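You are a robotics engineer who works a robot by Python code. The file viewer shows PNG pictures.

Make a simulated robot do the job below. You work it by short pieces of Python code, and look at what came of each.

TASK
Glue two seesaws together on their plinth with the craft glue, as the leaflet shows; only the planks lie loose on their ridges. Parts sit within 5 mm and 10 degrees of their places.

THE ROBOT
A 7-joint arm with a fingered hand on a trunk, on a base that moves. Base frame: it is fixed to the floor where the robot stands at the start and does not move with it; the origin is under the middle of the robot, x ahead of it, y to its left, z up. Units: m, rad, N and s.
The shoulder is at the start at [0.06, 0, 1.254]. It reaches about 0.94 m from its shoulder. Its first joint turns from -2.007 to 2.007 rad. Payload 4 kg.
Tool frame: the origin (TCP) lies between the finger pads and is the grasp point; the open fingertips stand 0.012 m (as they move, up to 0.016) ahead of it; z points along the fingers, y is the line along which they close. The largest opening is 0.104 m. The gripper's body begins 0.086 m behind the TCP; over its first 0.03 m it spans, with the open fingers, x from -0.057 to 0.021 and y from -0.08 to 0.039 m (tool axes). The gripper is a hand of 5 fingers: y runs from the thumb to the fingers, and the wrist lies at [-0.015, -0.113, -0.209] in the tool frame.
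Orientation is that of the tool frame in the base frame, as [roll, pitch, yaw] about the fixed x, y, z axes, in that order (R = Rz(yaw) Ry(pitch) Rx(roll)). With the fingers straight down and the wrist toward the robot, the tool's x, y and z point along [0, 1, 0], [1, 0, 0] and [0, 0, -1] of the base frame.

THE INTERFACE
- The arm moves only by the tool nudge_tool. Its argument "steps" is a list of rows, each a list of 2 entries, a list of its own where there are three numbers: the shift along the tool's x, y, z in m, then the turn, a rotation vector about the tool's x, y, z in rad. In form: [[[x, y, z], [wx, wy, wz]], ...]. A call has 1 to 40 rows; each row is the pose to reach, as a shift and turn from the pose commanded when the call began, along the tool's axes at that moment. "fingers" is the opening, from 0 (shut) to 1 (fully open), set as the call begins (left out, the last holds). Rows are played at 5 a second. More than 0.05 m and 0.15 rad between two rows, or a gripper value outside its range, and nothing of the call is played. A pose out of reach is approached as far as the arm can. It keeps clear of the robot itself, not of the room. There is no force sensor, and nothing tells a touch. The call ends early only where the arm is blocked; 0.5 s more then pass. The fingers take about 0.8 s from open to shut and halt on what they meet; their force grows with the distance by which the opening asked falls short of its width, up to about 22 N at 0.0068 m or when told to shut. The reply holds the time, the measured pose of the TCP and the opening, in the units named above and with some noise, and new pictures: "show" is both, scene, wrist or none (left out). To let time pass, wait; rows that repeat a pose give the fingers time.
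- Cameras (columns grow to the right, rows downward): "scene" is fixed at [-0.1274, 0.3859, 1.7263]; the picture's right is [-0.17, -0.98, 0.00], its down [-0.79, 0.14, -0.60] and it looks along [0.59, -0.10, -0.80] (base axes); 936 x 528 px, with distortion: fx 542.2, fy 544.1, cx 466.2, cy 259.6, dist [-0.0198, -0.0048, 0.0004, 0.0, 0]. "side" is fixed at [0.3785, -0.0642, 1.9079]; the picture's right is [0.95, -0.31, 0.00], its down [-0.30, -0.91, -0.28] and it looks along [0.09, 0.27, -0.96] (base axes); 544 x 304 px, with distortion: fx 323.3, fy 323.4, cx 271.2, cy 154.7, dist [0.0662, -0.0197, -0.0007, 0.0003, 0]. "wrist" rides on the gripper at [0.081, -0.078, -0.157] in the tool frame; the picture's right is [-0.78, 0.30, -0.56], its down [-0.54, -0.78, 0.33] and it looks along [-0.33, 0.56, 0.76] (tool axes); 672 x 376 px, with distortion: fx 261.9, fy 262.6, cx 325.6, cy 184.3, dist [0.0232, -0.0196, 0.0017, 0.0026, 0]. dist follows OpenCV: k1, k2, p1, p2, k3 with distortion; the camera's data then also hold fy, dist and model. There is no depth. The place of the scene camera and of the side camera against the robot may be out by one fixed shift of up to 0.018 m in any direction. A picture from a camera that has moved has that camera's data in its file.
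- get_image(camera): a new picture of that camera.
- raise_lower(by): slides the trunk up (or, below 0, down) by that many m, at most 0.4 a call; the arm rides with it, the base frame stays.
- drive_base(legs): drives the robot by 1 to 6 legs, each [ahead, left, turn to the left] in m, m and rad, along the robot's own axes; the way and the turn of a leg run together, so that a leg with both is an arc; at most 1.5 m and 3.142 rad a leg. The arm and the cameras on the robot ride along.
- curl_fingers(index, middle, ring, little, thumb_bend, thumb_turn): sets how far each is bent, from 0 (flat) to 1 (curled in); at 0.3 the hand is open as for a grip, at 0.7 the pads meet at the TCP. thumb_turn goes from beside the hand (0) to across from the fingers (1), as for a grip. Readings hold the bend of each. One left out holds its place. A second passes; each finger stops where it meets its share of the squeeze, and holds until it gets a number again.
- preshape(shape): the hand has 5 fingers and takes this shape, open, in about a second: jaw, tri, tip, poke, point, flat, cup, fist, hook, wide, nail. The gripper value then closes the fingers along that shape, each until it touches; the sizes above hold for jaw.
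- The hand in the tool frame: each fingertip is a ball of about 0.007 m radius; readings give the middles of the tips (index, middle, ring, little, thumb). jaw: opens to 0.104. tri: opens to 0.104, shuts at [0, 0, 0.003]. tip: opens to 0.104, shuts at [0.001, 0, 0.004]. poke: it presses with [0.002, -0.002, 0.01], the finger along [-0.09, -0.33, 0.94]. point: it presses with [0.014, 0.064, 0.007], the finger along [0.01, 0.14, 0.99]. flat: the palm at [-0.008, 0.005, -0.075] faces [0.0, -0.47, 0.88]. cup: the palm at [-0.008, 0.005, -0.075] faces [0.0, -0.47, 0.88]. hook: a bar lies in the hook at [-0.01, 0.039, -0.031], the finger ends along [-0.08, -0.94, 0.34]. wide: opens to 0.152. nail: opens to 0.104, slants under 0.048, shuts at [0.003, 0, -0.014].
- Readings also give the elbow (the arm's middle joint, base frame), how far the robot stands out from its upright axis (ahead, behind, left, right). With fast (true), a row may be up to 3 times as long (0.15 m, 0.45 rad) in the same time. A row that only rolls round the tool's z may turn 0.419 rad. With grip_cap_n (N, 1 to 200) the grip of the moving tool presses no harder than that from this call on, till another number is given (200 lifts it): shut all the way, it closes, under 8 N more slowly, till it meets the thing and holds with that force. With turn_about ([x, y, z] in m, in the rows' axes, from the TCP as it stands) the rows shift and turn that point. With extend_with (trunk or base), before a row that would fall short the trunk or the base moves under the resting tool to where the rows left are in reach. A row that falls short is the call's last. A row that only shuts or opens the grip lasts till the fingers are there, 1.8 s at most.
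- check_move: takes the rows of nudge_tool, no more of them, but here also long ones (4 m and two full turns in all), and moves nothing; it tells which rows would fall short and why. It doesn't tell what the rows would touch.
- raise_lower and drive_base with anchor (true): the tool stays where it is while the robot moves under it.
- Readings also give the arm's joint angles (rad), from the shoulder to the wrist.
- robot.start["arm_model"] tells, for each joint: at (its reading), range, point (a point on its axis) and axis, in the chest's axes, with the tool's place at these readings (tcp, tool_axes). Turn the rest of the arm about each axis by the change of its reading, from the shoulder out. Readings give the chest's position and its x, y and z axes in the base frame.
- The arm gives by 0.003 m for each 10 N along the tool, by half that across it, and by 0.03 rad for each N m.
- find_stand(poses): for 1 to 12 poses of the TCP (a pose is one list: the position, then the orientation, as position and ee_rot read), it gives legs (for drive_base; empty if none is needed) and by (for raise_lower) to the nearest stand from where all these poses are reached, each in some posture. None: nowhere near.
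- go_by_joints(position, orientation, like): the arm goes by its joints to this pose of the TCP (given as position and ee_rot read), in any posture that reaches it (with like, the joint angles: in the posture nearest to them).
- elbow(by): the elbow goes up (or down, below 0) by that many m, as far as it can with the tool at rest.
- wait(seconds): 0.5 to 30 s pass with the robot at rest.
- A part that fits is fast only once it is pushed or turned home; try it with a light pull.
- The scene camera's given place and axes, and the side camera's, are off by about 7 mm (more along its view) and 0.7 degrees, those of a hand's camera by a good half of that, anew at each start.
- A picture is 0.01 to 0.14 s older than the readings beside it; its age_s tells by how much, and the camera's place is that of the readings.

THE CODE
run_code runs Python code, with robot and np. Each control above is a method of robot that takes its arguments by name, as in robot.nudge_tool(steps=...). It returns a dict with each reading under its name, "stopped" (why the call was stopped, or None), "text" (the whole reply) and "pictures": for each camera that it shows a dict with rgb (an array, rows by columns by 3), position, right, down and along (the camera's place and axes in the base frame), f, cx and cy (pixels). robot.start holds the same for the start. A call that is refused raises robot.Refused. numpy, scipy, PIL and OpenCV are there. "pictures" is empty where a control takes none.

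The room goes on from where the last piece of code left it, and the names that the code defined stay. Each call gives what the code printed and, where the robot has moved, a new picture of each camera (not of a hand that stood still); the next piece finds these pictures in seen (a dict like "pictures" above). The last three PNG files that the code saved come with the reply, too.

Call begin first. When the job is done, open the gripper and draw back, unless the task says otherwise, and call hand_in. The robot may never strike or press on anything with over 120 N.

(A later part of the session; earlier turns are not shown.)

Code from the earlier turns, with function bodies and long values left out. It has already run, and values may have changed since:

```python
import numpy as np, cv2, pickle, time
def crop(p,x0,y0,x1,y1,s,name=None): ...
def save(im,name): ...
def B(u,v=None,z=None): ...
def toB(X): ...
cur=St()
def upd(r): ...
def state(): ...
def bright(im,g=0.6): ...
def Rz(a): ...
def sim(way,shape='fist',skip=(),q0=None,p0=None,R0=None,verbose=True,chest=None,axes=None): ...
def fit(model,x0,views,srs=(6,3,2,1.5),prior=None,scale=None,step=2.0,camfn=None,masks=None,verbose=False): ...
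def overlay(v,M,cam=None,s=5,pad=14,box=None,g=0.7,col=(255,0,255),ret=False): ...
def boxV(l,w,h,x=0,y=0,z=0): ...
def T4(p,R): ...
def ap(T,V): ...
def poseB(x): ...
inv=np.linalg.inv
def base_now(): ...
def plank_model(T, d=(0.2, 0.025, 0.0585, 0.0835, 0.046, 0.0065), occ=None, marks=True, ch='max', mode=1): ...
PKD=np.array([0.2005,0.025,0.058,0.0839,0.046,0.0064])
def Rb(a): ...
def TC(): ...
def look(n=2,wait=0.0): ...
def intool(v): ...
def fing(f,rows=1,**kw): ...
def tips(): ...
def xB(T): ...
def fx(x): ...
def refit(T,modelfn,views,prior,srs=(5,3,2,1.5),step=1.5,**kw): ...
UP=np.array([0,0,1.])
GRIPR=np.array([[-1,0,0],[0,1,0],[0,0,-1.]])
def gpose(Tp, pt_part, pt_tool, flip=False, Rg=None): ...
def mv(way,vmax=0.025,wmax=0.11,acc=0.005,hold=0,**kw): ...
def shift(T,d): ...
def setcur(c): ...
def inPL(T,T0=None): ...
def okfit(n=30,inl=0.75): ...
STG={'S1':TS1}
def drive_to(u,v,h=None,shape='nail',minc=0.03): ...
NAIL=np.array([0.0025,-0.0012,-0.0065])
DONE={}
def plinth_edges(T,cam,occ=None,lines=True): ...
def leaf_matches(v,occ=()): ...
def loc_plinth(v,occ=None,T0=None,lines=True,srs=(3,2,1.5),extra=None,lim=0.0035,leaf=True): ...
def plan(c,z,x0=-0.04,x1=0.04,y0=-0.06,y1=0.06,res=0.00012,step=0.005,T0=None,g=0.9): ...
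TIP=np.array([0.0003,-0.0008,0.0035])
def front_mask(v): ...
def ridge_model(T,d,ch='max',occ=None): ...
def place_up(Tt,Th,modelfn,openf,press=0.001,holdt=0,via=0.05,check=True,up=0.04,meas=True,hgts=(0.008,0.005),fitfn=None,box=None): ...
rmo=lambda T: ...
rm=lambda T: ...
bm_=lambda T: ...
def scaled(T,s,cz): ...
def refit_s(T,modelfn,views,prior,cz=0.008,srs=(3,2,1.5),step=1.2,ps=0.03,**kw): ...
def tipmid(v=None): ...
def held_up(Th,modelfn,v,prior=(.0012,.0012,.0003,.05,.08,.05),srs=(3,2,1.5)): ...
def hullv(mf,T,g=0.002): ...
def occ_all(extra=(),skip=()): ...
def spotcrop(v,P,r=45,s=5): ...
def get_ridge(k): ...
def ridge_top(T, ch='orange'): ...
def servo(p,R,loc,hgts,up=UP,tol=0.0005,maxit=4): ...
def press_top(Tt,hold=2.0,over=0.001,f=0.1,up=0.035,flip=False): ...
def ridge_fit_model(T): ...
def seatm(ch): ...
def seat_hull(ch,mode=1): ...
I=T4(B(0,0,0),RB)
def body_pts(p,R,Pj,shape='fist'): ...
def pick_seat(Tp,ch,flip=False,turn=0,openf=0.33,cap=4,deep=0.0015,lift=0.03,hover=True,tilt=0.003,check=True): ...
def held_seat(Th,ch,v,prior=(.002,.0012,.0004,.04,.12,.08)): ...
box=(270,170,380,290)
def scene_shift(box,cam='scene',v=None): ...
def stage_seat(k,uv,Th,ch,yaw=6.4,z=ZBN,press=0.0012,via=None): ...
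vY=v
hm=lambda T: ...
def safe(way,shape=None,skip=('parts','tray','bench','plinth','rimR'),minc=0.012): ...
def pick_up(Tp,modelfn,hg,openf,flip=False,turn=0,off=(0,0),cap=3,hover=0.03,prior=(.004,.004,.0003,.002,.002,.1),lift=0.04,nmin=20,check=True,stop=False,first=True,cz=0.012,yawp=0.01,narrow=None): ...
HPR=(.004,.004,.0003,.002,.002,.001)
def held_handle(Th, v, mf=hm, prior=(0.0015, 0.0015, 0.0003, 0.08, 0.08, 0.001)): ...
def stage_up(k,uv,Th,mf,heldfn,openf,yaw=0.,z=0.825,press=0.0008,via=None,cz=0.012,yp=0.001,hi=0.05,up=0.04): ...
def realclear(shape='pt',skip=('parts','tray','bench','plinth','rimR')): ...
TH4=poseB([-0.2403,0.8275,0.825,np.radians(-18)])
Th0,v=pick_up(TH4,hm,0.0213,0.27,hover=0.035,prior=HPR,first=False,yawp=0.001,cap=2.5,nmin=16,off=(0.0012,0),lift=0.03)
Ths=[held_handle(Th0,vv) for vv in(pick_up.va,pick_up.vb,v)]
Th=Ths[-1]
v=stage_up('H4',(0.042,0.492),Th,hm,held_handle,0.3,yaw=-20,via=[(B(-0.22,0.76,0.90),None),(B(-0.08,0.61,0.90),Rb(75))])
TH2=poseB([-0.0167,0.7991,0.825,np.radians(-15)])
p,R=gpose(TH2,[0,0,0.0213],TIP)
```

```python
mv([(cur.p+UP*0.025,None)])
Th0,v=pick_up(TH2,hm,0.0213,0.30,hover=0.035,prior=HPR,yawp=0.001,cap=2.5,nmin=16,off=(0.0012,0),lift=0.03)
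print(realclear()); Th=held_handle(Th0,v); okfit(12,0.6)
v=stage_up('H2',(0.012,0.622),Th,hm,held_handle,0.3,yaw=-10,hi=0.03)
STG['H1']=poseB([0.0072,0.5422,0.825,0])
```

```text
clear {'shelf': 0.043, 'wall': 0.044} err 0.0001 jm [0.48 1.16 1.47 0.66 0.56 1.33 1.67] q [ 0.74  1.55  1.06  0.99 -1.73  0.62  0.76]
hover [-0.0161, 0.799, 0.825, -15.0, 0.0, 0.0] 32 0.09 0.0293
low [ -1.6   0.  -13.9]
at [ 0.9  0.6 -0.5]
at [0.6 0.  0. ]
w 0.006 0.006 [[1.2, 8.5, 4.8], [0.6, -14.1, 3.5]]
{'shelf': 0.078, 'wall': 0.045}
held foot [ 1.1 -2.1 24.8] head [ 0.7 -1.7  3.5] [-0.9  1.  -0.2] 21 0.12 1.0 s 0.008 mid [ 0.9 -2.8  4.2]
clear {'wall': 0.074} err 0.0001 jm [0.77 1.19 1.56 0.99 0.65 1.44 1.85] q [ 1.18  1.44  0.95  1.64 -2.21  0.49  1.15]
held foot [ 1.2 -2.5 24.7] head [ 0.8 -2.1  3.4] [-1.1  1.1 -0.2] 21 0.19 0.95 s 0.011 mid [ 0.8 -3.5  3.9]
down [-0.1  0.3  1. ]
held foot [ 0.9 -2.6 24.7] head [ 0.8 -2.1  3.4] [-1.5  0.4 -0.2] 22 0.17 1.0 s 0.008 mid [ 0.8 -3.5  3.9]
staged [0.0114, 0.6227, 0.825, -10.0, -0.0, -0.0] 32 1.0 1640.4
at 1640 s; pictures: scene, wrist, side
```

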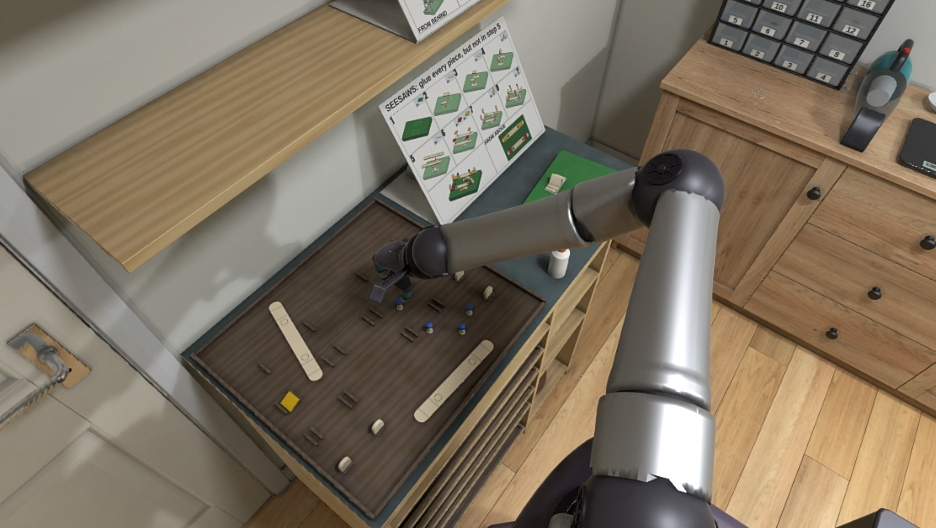

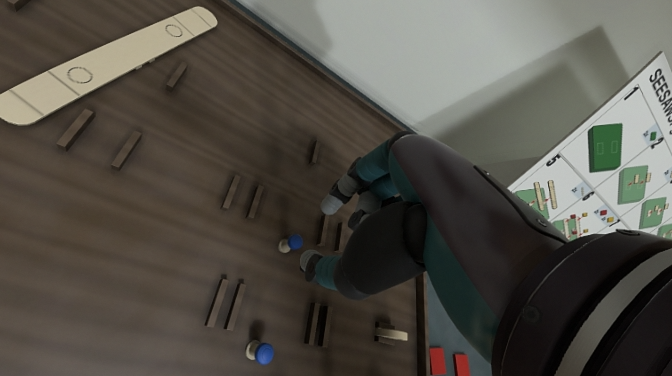

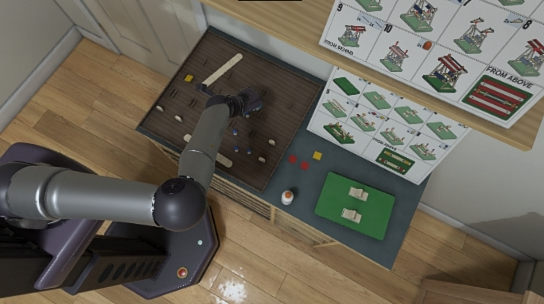

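```python
mv([(cur.p+UP*0.03,None)]); upd(robot.preshape(shape='nail')); fing(0.33)
TY2=poseB([-0.2452,0.6466,0.8317,-0.0691,0.015,-0.4571])
p,R=gpose(TY2,[0,0,-0.004],NAIL); a=-R[:,2]
way=[(B(-0.17,0.66,0.92),Rb(100)),(B(-0.20,0.665,0.88),Rb(115))]; safe(way); mv(way); v1=look(3)
way=[(p+a*0.035+UP*0.02,R),(p+a*0.03,R,0.01)]; safe(way); mv(way); v2=look(3)
TY2=refit_s(TY2,seat_hull('yel'),[v1,v2],[.004,.004,.003,.1,.1,.1],cz=-0.002,srs=(4,3,2,1.5)); print(fx(xB(TY2)),fit.n,fit.med,fit.inl,refit_s.s)
print(np.round(toB(ap(TY2,boxV(.025,.025,-0.004))),4))
save(np.hstack([cv2.resize(overlay(v,seat_hull('yel')(TY2),s=7,pad=30),(750,750)) for v in(v1,v2)]),'a.png')
```

```text
clear {} err 0.0001 jm [0.79 1.31 1.51 0.91 0.79 1.45 1.93] q [ 0.81  1.4   0.95  1.62 -1.86  0.36  0.66]
clear {} err 0.0001 jm [1.18 1.15 1.54 0.94 0.49 0.68 1.53] q [ 0.41  1.55  0.98  1.61 -2.37  1.3   1.47]
[-0.2452, 0.6498, 0.8292, 4.9, 5.1, -9.9] 125 0.18707174639482754 0.92 -0.0030141704124947138
[[-0.2564  0.6365  0.8259]
 [-0.2318  0.6384  0.8302]
 [-0.2341  0.6632  0.8325]
 [-0.2587  0.6613  0.8282]
 [-0.2557  0.6369  0.822 ]
 [-0.2312  0.6388  0.8263]
 [-0.2335  0.6636  0.8285]
 [-0.258   0.6617  0.8242]]
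at 1652 s; pictures: scene, wrist, side, a.png
```

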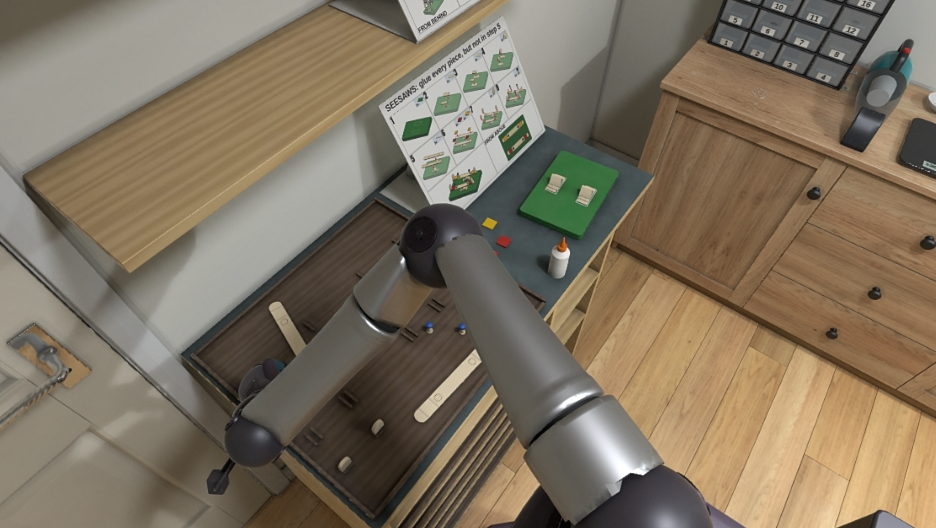

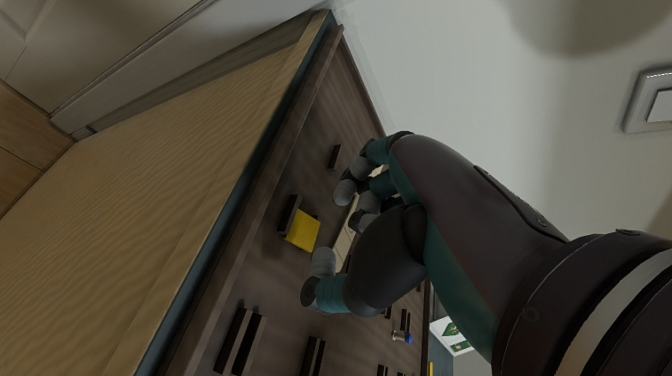

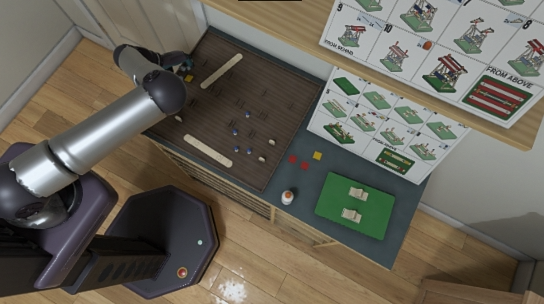

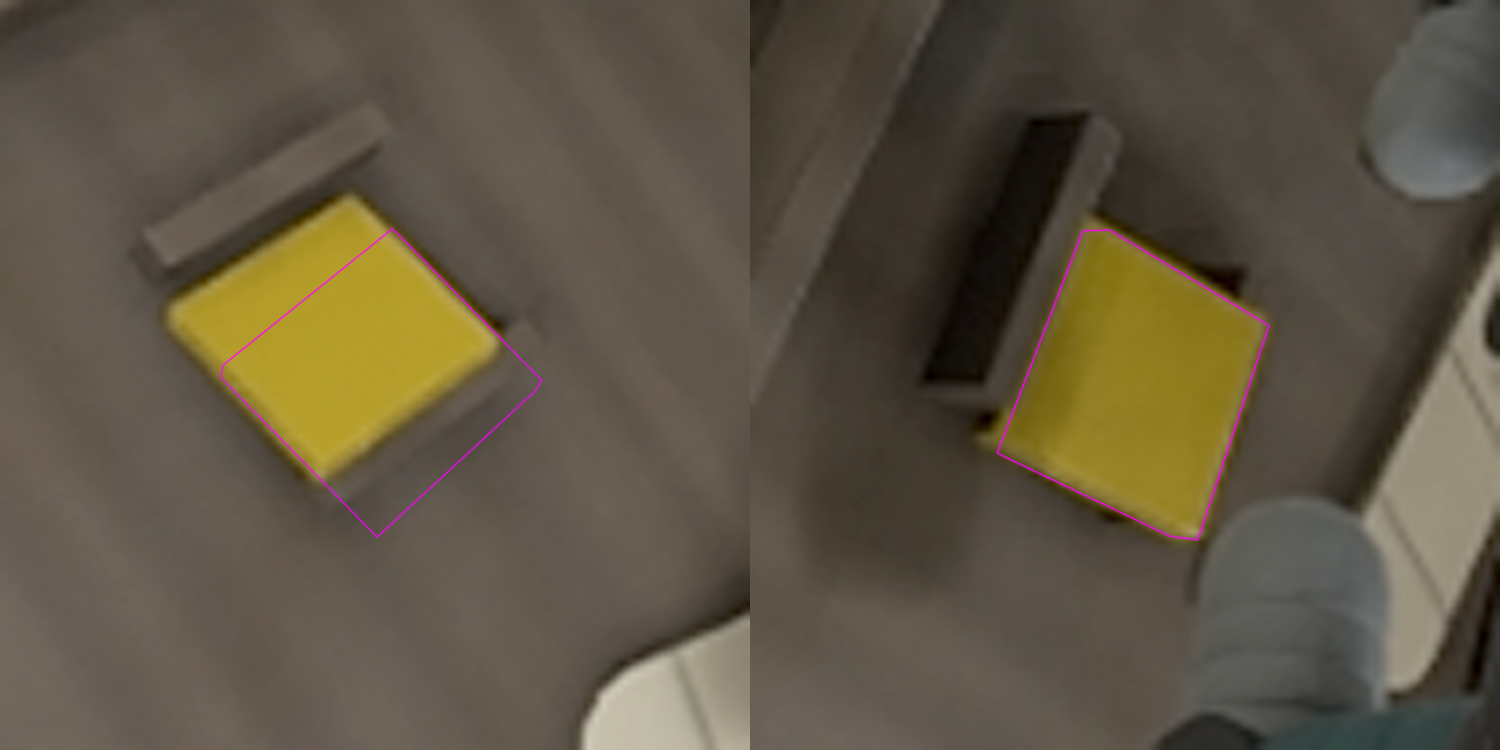

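```python
barL=B(boxV(0.006,0.034,0.009,-0.270,0.649,0.825))
mfY=lambda T:[dict(seat_hull('yel')(T)[0],occ=[barL],og=0)]
T0=poseB([-0.2515,0.648,0.8335,0,0,-0.40])
TY2=refit_s(T0,mfY,[v1,v2,vY],[.004,.004,.003,.1,.1,.1],cz=-0.002,srs=(4,3,2,1.5),ps=0.01); print(fx(xB(TY2)),fit.n,fit.med,fit.inl,refit_s.s)
print(np.round(toB(ap(TY2,boxV(.025,.025,-0.004))),4))
bars=[dict(V=B(boxV(0.005,0.031,0.008,u,0.6485,0.825)),idx='hull',col=(0,255,255)) for u in(-0.270,-0.237)]
save(np.hstack([cv2.resize(overlay(v,seat_hull('yel')(TY2)+bars,s=7,pad=16),(620,620)) for v in(v1,v2,vY)]),'a.png')
```

```text
[-0.253, 0.6475, 0.8326, -0.4, -0.1, -22.4] 196 0.23237587334850096 0.9387755102040817 -0.0009157688647134186
[[-0.2646  0.6351  0.8278]
 [-0.2415  0.6349  0.8374]
 [-0.2413  0.6599  0.8373]
 [-0.2644  0.6601  0.8278]
 [-0.2631  0.635   0.8241]
 [-0.24    0.6349  0.8337]
 [-0.2398  0.6599  0.8336]
 [-0.2629  0.66    0.8241]]
at 1652 s; pictures: a.png
```

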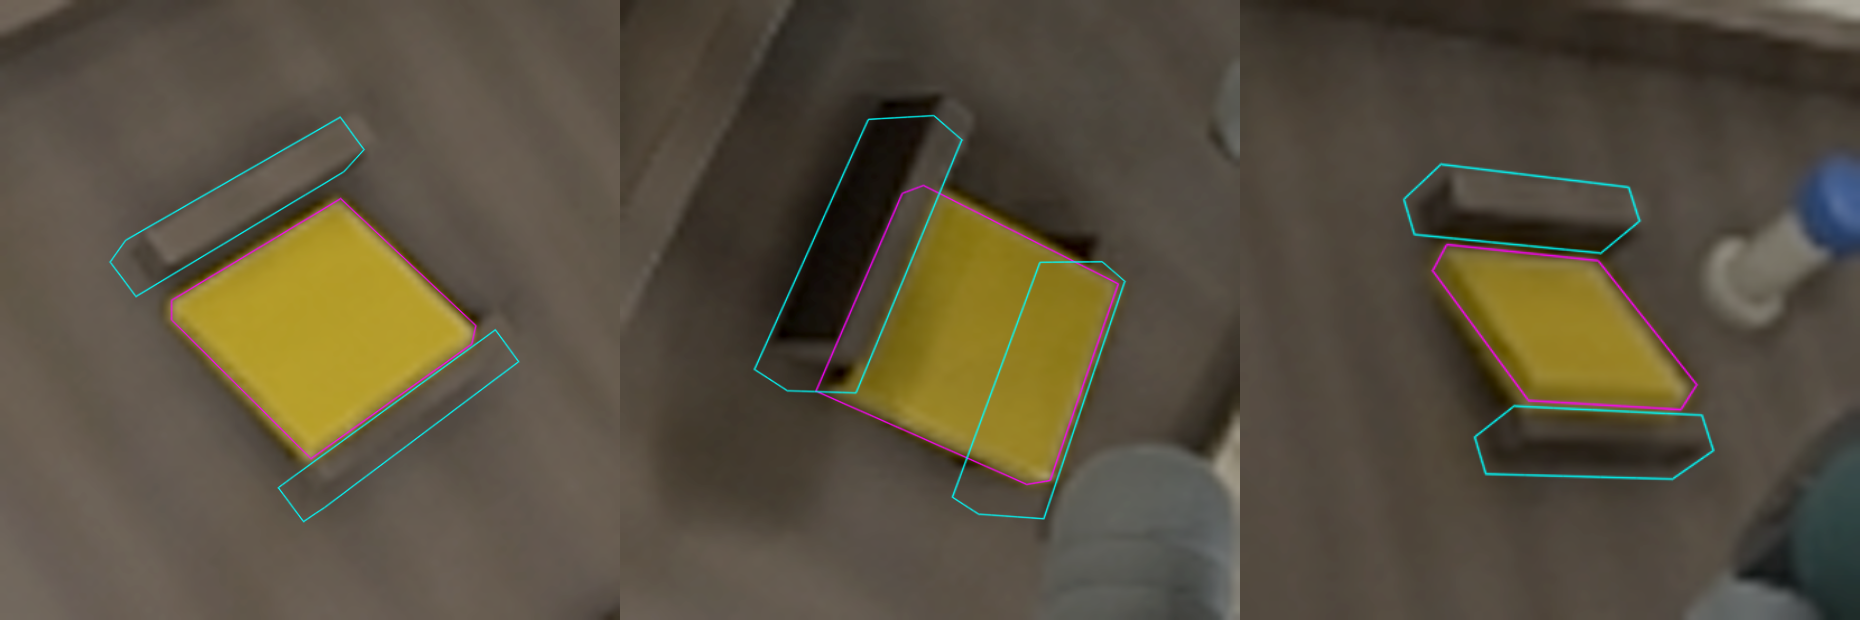

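```python
TY2=poseB([-0.2528,0.6477,0.833,np.radians(-0.4),0,np.radians(-22)])
def pick_seat(Tp,ch,flip=False,turn=0,openf=0.33,cap=4,deep=0.001,lift=0.03,hover=True,tilt=0.003,check=True,mf=None,off=0.):
    mf=mf or seat_hull(ch); Rg=Rz(turn)@GRIPR; pose=lambda T:gpose(T,[off,0,-0.004],NAIL,flip,Rg)
    p,R=pose(Tp); a=-R[:,2]
    way=([(p+a*0.06,R)] if hover else [])+[(p+a*0.025,R,0.012)]
    if check: safe(way,'pn',minc=0.006)
    mv(way,fingers=openf); v=look()
    Tp=refit_s(Tp,mf,[v],[.004,.004,.0003,tilt,tilt,.1],cz=-0.002,srs=(4,3,2,1.5)); okfit(); print('hover',fx(xB(Tp)),fit.n,round(fit.med,2)); p,R=pose(Tp)
    mv([(p+a*0.015,R,0.008),(p+a*0.007,R,0.006)]); v=look()
    Tp=refit_s(Tp,mf,[v],[.002,.002,.0003,.003,.003,.02],cz=-0.002); okfit(25); p,R=pose(Tp); print('low',np.round((v['T'][:3,3]-p)@R*1000,1),cur.w)
    mv([(p-a*deep,R,0.004)],hold=1); pick_seat.va=look(); print('down',np.round((cur.p-p)@R*1000,1),tips())
    fing(0,grip_cap_n=cap); w0=cur.w; pick_seat.vb=look()
    mv([(cur.p+a*0.008,None,0.005),(cur.p+a*0.008+UP*(lift-0.008),None,0.008)]); v=look(); print('w',w0,cur.w,tips())
    Th=inv(T4(p,R))@Tp
    if turn: Th=Th@T4([0,0,0],Rz(turn))
    if flip: Th=Th@T4([0,0,0],Rz(180))
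    return held_seat(Th,ch,v),v
Th,v=pick_seat(TY2,'yel',hover=False,deep=0.0006,mf=mfY,lift=0.02,off=0.0005)
save(np.hstack([overlay(vv,seat_hull('yel')(Th),cam=intool(vv),s=5,box=box) for vv in(pick_seat.va,pick_seat.vb,v)]),'a.png')
```

```text
clear {} err 0.0 jm [1.49 1.16 1.58 1.01 0.47 0.81 1.55] q [ 0.46  1.55  0.99  1.64 -2.39  1.2   1.45]
hover [-0.2526, 0.6476, 0.8331, -0.7, 0.1, -22.0] 52 0.05
low [-0.5  0.6 -6.9] 0.0353
down [-0.3  0.3  0.6] [[1.8, 24.0, -14.6], [0.7, -25.0, -15.3]]
w 0.0191 0.0193 [[3.3, 16.8, -14.2], [2.8, -19.5, -14.2]]
held [  3.4  -2.3 -10.4] [ 2.1 -3.5  1. ] 81 0.12 0.98 s -0.020 mid [  3.   -1.4 -14.2]
at 1659 s; pictures: scene, wrist, side, a.png
```

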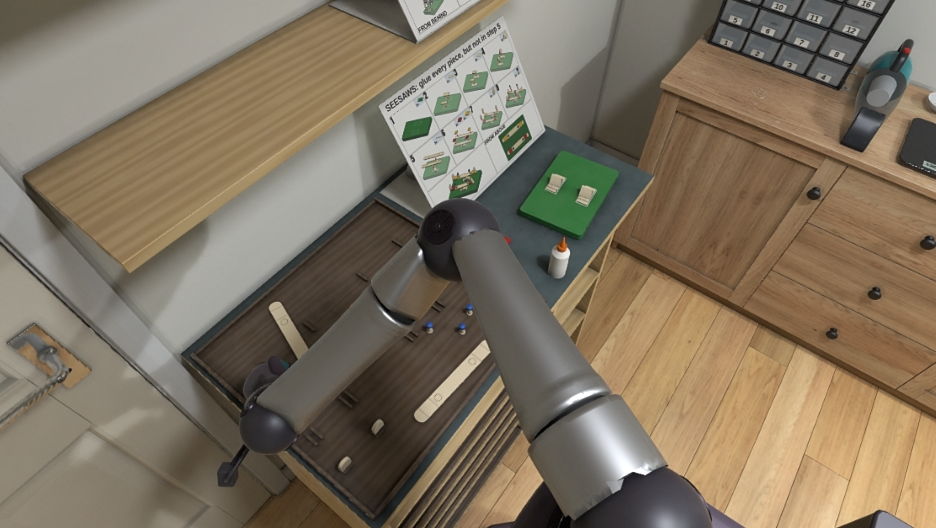

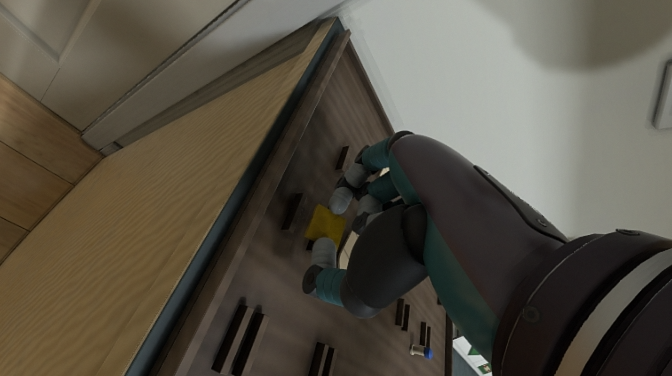

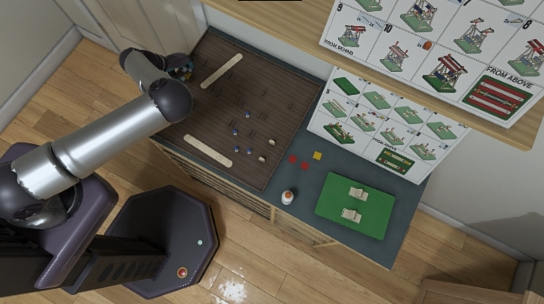

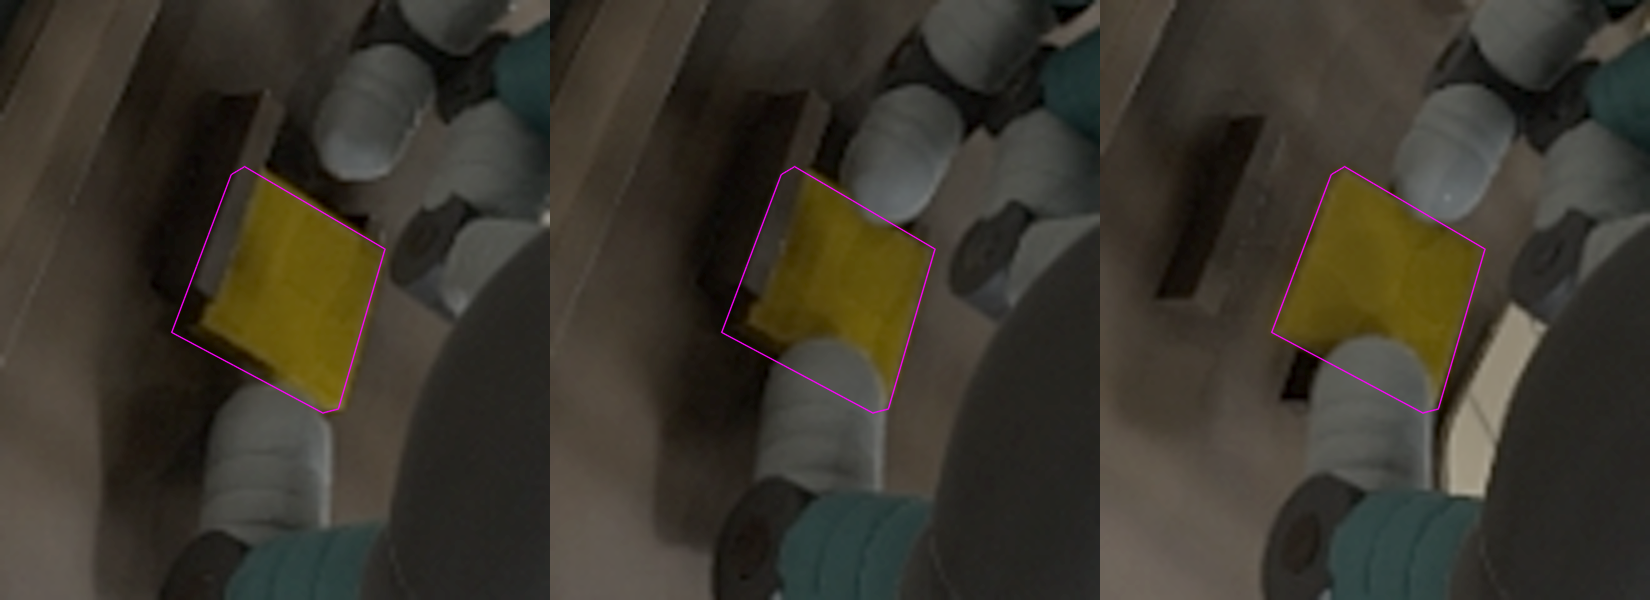

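```python
way=[(cur.p+UP*0.04,None),(B(-0.16,0.68,0.975),Rb(96))]; safe(way); mv(way)
drive_to(0.20,-0.09,shape='pn'); print(base_now()); state()
v=look(); Th=held_seat(Th,'yel',v); okfit(30)
v=stage_seat('Y2',(0.249,0.607),Th,'yel'); state()
```

```text
clear {'shelf': 0.061} err 0.0001 jm [1.02 1.19 1.36 0.91 0.49 0.78 1.56] q [ 0.94  1.33  1.2   1.69 -1.9   0.69  0.9 ]
base [ 0.202 -0.093  0.765]
(np.float64(0.2019449262370032), np.float64(-0.09347564798989812), 0.765)
t 1665.3 tcpB [0.2432 0.5383 0.9739] rpy [-179.9    0.1  139.2] w 0.0189 q [ 0.94  1.34  1.21  1.7  -1.9   0.7   0.9 ] elbowB [0.475 0.174 1.313] chest z 1.2324
held [  3.1  -3.5 -10.3] [5.8 2.4 4.2] 75 0.16 0.93 s 0.019 mid [  2.8  -0.9 -14.4]
clear {'leaflet': 0.029, 'bottle': 0.064} err 0.0002 jm [1.06 1.05 1.39 1.04 0.8  1.32 2.09] q [ 0.72  1.66  1.07  1.25 -2.07  0.56  0.91]
held [  3.7  -2.2 -10.5] [  0.6 -11.7   1. ] 74 0.08 1.0 s -0.035 mid [  2.   -1.4 -14.6]
down [0.1 0.1 0.5] [[3.2, 17.2, -13.4], [1.4, -19.4, -15.7]]
staged [0.2511, 0.6089, 0.8235, 6.8, 0.0, 0.0] 79 1.0 1673.1
t 1673.1 tcpB [0.2523 0.6095 0.8424] rpy [-179.7   -0.4  138.5] w 0.0346 q [ 0.74  1.6   1.07  1.29 -1.96  0.55  0.8 ] elbowB [0.435 0.23  1.216] chest z 1.2253
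at 1673 s; pictures: scene, wrist, side
```

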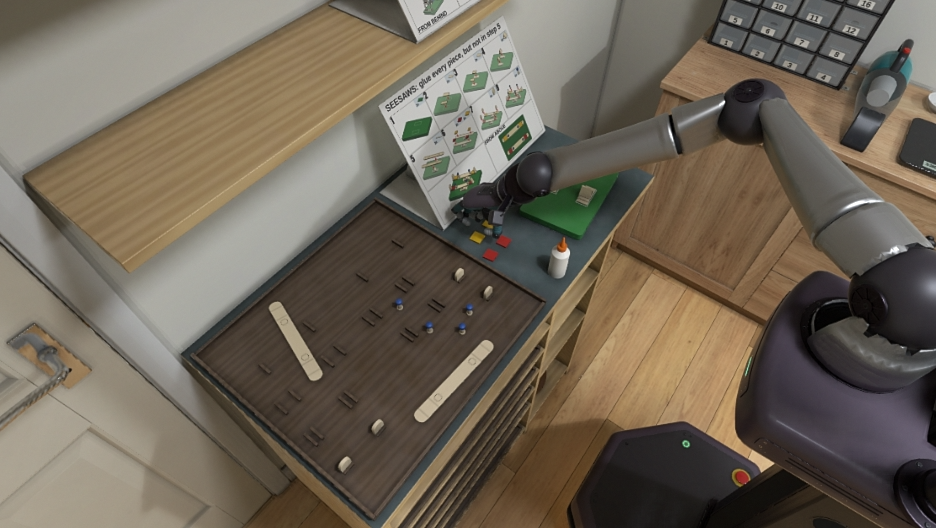

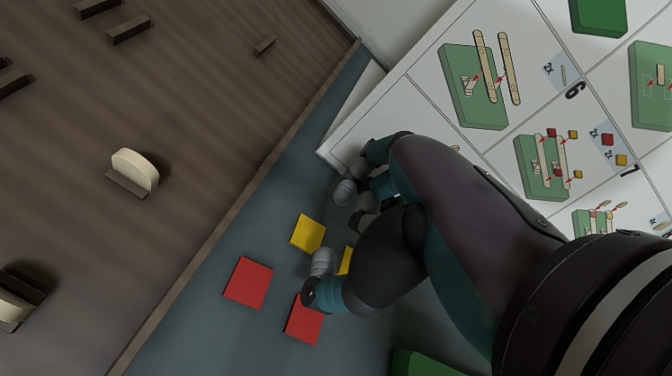

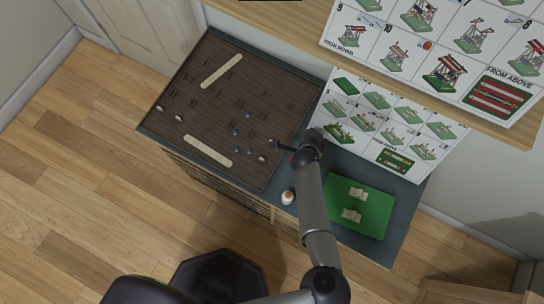

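```python
mv([(cur.p+UP*0.09,None)]); upd(robot.preshape(shape='tip')); fing(0.34)
def pull_ridge(k):
    T=DONE[k]; p,R=gpose(T,[0.001,0,0.0155],TIP)
    way=[(p+UP*0.06,R),(p+UP*0.02,R,0.012)]; safe(way); mv(way); c=loc_plinth(look(),occ=occ_all()); setcur(c); print('plinth fix',np.round(loc_plinth.d*1000,1))
    mv([(p+UP*0.006,R,0.006)]); setcur(loc_plinth(look(),occ=occ_all())); mv([(p,R,0.004)])
    fing(0,grip_cap_n=1); w0=cur.w; va=look(3)
    mv([(cur.p+UP*0.004,None,0.002)],hold=2); vb=look(3); w1=cur.w; out=[]
    for v in(va,vb):
        c=loc_plinth(v,occ=occ_all()); T2=refit(T,ridge_fit_model,[c],[.0002,.0002,.005,.002,.002,.01],srs=(4,3,2),step=1.2,masks=[front_mask(v)]); print('  ridge',inPL(T2),fit.n,'tool z %.1f'%(inPL(c['T'])[2]),np.round(loc_plinth.d*1000,1)); out.append(overlay(c,rmo(T),s=6,box=(270,190,350,280)))
    print(k,'w',w0,w1); fing(0.34); mv([(cur.p+UP*0.035,None,0.01)]); return out
o=pull_ridge('G2')+pull_ridge('G1'); save(np.hstack(o),'a.png')
```

```text
clear {} err 0.0001 jm [0.76 1.09 1.3  1.18 1.13 1.36 2.36] q [ 1.18  1.62  1.24  1.22 -1.41  0.6  -0.14]
plinth fix [-1.   1.4  0.3]
  ridge [1.9, 38.3, 5.0, 1.2, 0.0, 0.0] 12 tool z 23.1 [0.  0.1 0.7]
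  ridge [1.9, 38.3, 4.2, 1.2, -0.0, -0.0] 14 tool z 26.1 [ 0.  -0.  -0.1]
G2 w 0.0229 0.0249
clear {} err 0.0002 jm [0.56 1.15 1.32 1.15 1.38 1.39 2.91] q [ 1.38  1.55  1.18  1.47 -1.48  0.54 -0.05]
plinth fix [0.3 0.3 0.4]
  ridge [2.4, -36.4, 5.9, 0.5, -0.0, 0.0] 11 tool z 24.0 [-0.2  0.3  0.4]
  ridge [2.4, -36.4, 5.5, 0.5, -0.0, -0.0] 11 tool z 26.8 [ 0.2  1.  -0.7]
G1 w 0.0246 0.0238
at 1699 s; pictures: scene, wrist, side, a.png
```

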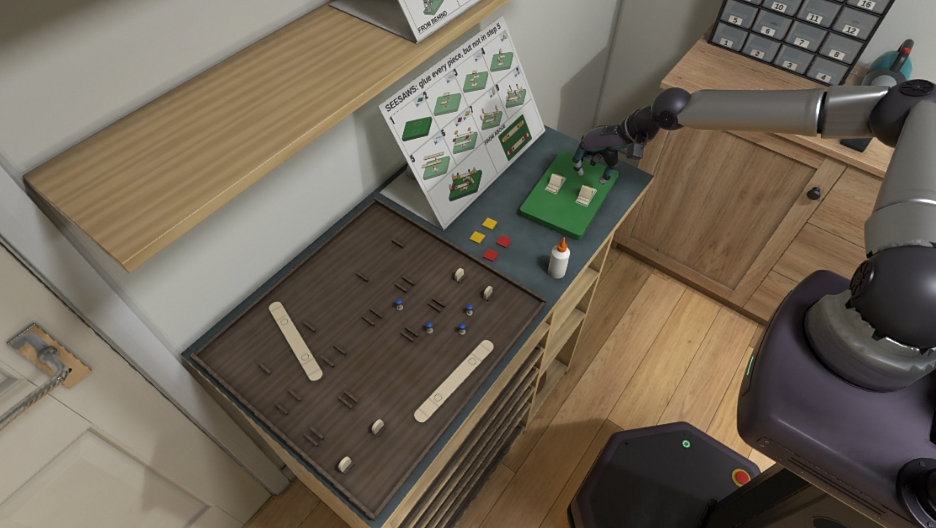

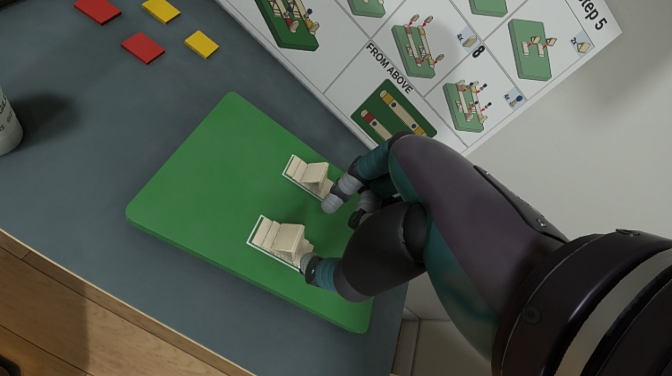

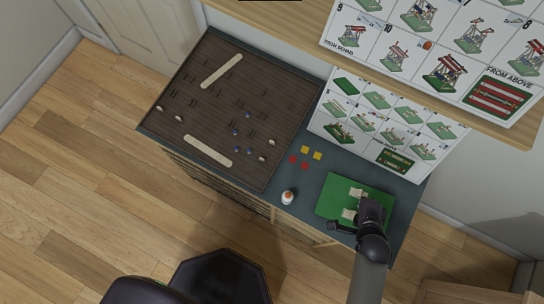

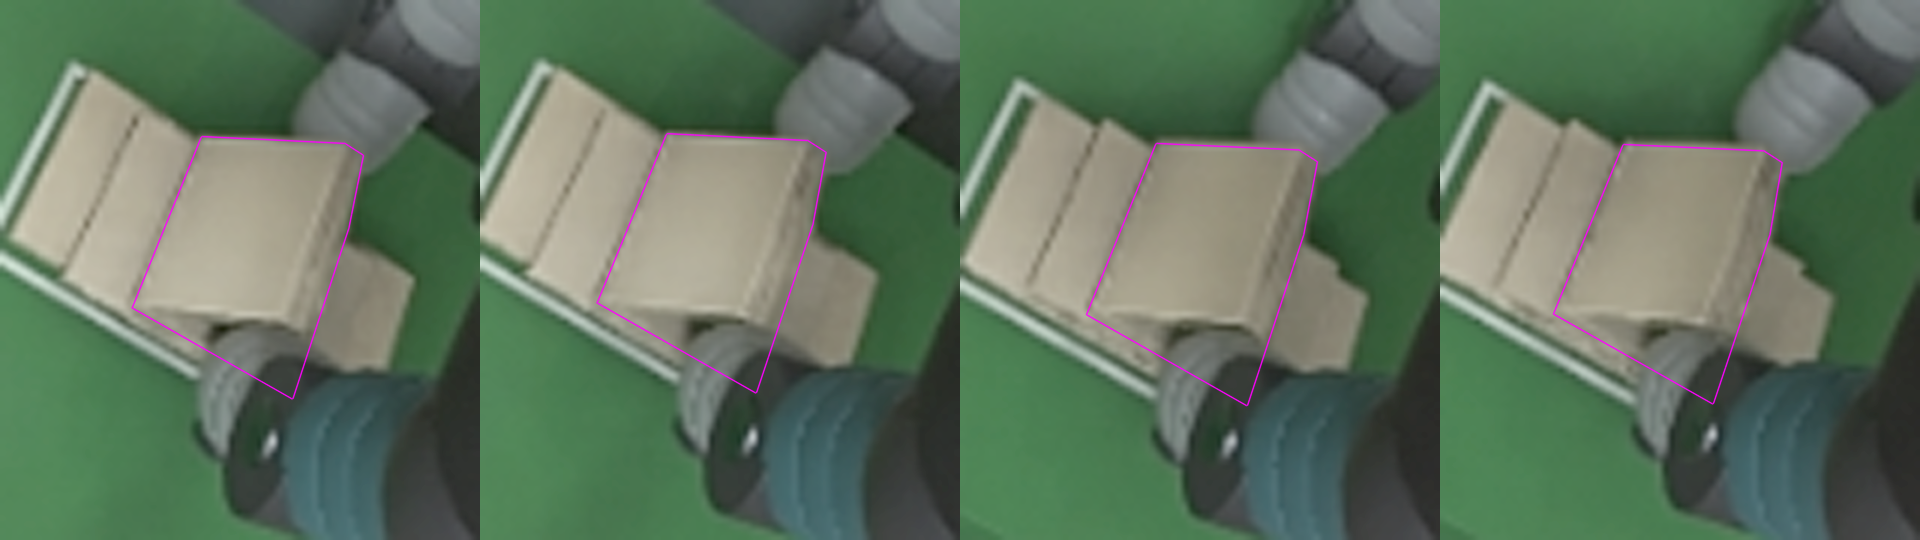

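```python
pm=lambda T:plank_model(T,PKD)
TP1=poseB([-0.0435,0.4408,0.830,-0.0718])
p,R=gpose(TP1,[0,0,0],TIP)
way=[(B(0.42,0.52,1.0),None),(B(0.15,0.52,1.0),Rb(92)),(p+UP*0.10,R),(p+UP*0.06,R)]; safe(way); mv(way,fingers=0.31); v=look(3)
TP1=refit(TP1,pm,[v],[.005,.005,.0005,.01,.01,.05]); print(fx(xB(TP1)),fit.n,fit.med,fit.inl)
save(plan(v,0.837,-0.11,0.02,0.375,0.475,res=0.00013,step=0.01,T0=I,g=0.55),'a.png'); save(overlay(v,pm(TP1),s=3),'b.png')
```

```text
clear {'bottle': 0.075} err 0.0 jm [0.59 1.2  1.26 0.81 0.61 0.77 1.12] q [ 0.22  1.47  1.11  1.75 -2.25  1.21  1.88]
[-0.0437, 0.4404, 0.8301, -4.1, 1.1, -0.2] 237 0.09460457428076204 0.9873417721518988
at 1706 s; pictures: scene, wrist, side, a.png, b.png
```

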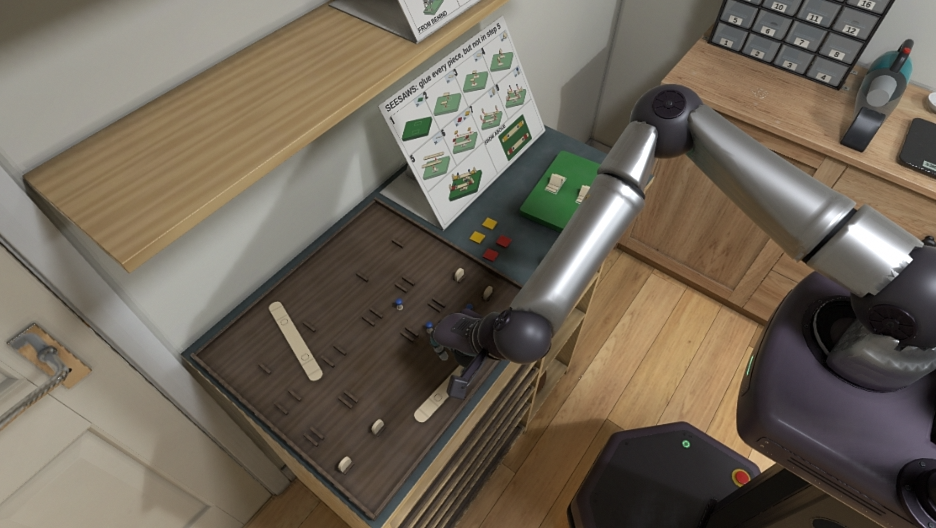

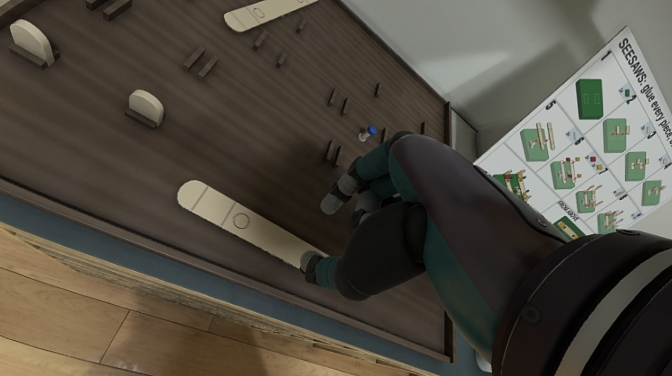

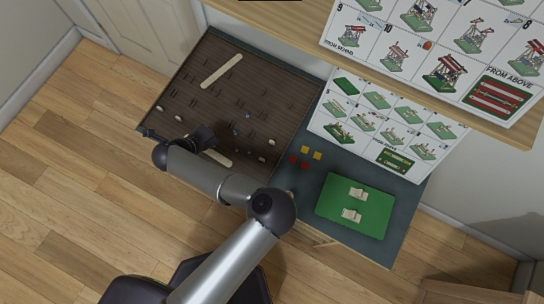

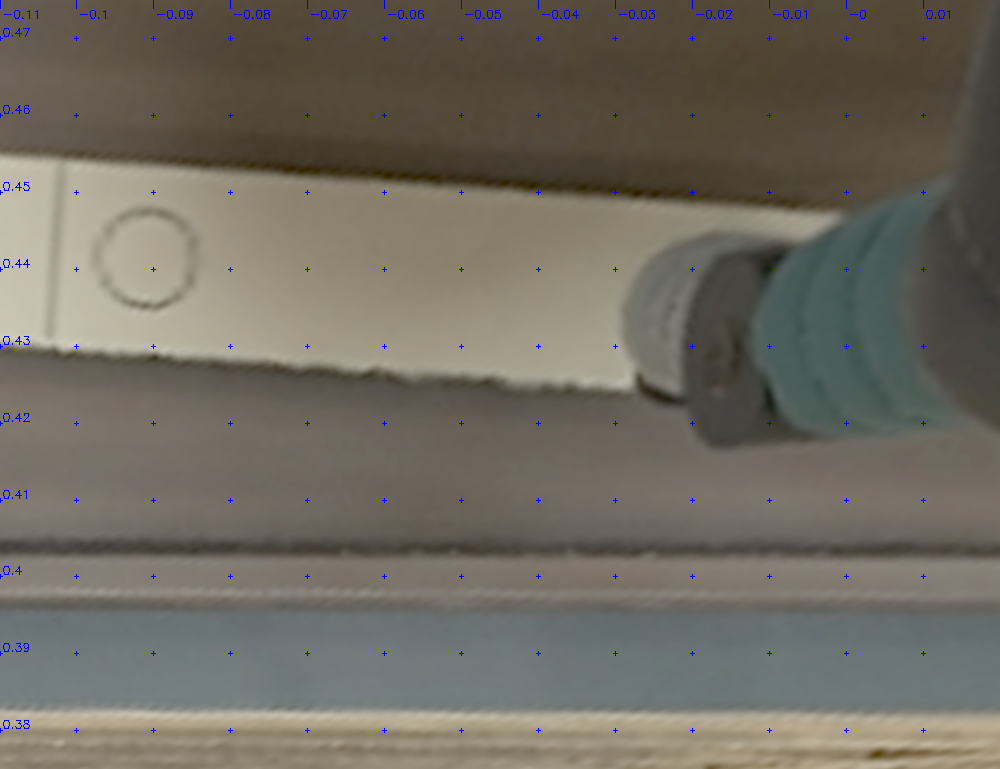

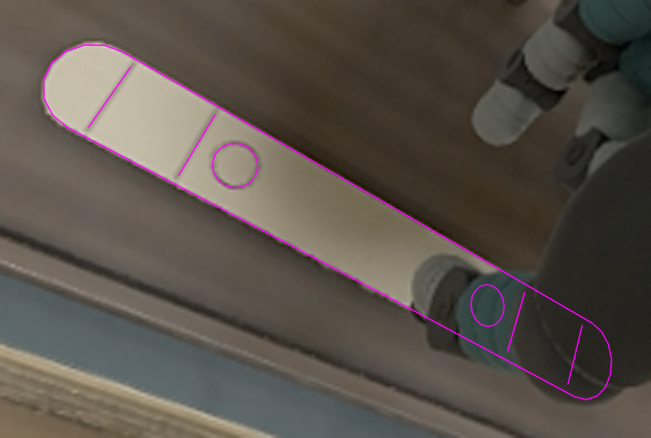

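```python
upd(robot.preshape(shape='nail')); fing(0.03); print(tips())
TP1=poseB([*xB(TP1)[:2],0.830,xB(TP1)[3]])
p,R=gpose(TP1,[0,0.002,0],NAIL)
mv([(p+UP*0.02,R),(p+UP*0.006,R,0.008)]); v=look(); print(np.round((cur.p-p)@R*1000,1))
mv([(p-UP*0.001,R,0.004)],hold=1); v=look(); print(np.round((cur.p-p)@R*1000,1),tips())
mv([(p-UP*0.001+TP1[:3,1]*0.017,R,0.004)]); mv([(cur.p+UP*0.03,None,0.01)]); fing(0.34); v=look(3)
TP1=refit(shift(TP1,[0,0.017,0]),pm,[v],[.008,.008,.0005,.01,.01,.1],srs=(10,6,3,2,1.5)); print(fx(xB(TP1)),fit.n,fit.med,fit.inl); save(overlay(v,pm(TP1),s=3),'b.png')
```

```text
[[4.1, 9.2, -13.3], [1.6, -13.7, -14.4]]
[-0.1 -0.1 -6.8]
[-0.6  0.8  0.7] [[4.1, 9.2, -13.3], [2.9, -8.7, -14.6]]
[-0.0441, 0.4642, 0.8301, -1.6, -0.0, 0.1] 22 0.20426303889955327 0.7272727272727273
at 1721 s; pictures: scene, wrist, side, b.png
```

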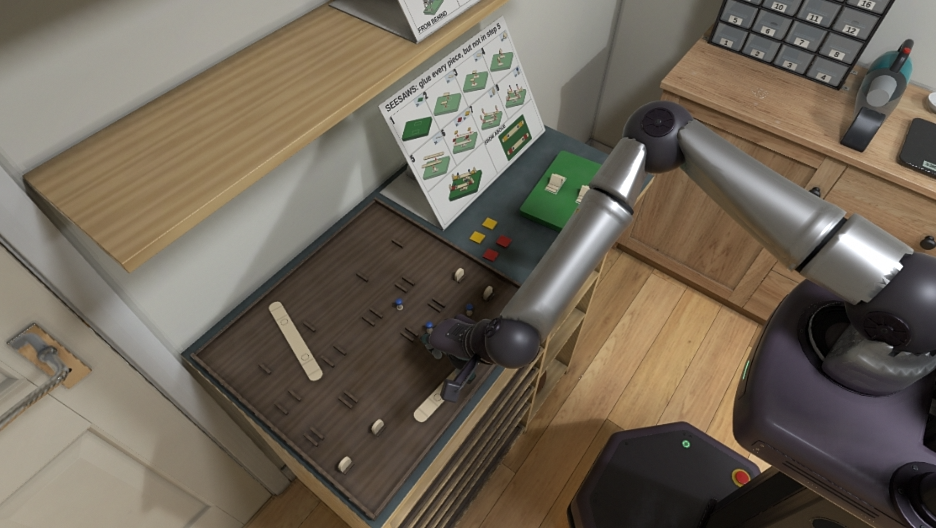

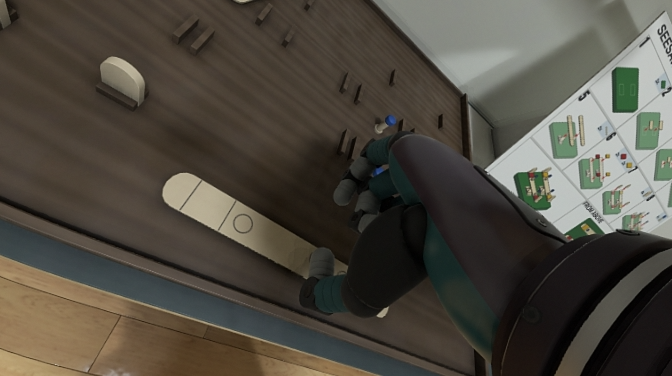

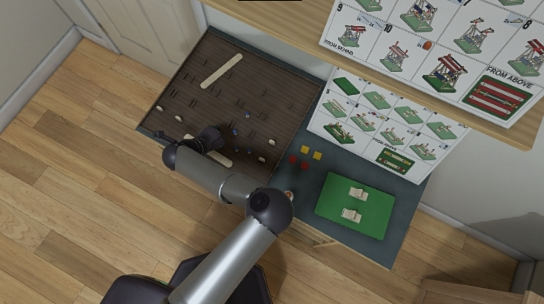

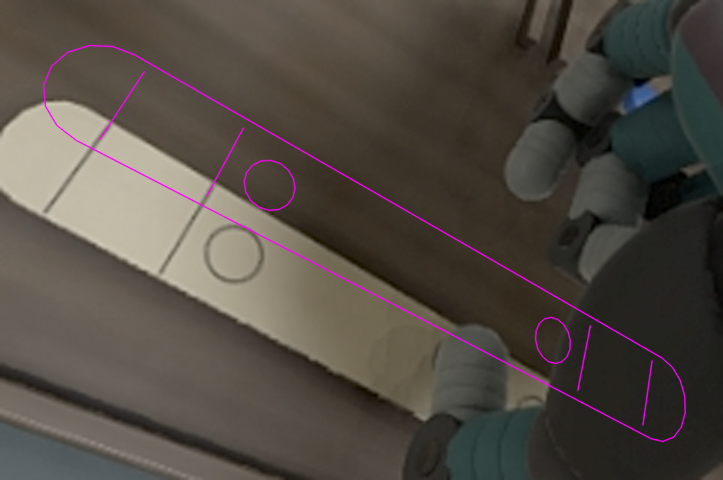

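```python
TP1=refit(poseB([-0.0437,0.4404,0.830,np.radians(-4.1)]),pm,[v],[.004,.004,.0005,.01,.01,.05]); print(fx(xB(TP1)),fit.n,fit.med,fit.inl); okfit(100)
TP1=poseB([*xB(TP1)[:2],0.830,xB(TP1)[3]])
mv([(cur.p+UP*0.02,None)]); upd(robot.preshape(shape='tip')); fing(0.31); print(tips())
p,R=gpose(TP1,[0.001,0.001,-0.005],[0.0003,-0.0008,0.0115])
mv([(p+UP*0.03,R),(p+UP*0.016,R,0.008)]); v=look(); print(np.round((cur.p-p)@R*1000,1))
mv([(p+UP*0.006,R,0.005)]); v=look(); print(np.round((cur.p-p)@R*1000,1))
mv([(p,R,0.003)],hold=1); va=look(); print(np.round((cur.p-p)@R*1000,1),tips())
fing(0,grip_cap_n=2.5); vb=look(); print(cur.w,tips())
save(np.hstack([bright(crop(vv,240,170,380,300,5),0.7) for vv in(va,vb)]),'a.png')
```

```text
[-0.0452, 0.4425, 0.8305, -4.2, 0.7, 0.3] 265 0.06793182979678289 0.9773584905660377
[[0.8, 23.0, 3.7], [-0.3, -25.1, 2.7]]
[  0.8  -0.3 -15.8]
[ 0.5 -0.5 -6.1]
[-0.4 -0.2 -1. ] [[-0.1, 22.7, 3.9], [0.5, -24.9, 2.8]]
0.0121 [[0.0, 18.7, 5.0], [-0.3, -16.4, 4.3]]
at 1729 s; pictures: scene, wrist, side, a.png
```

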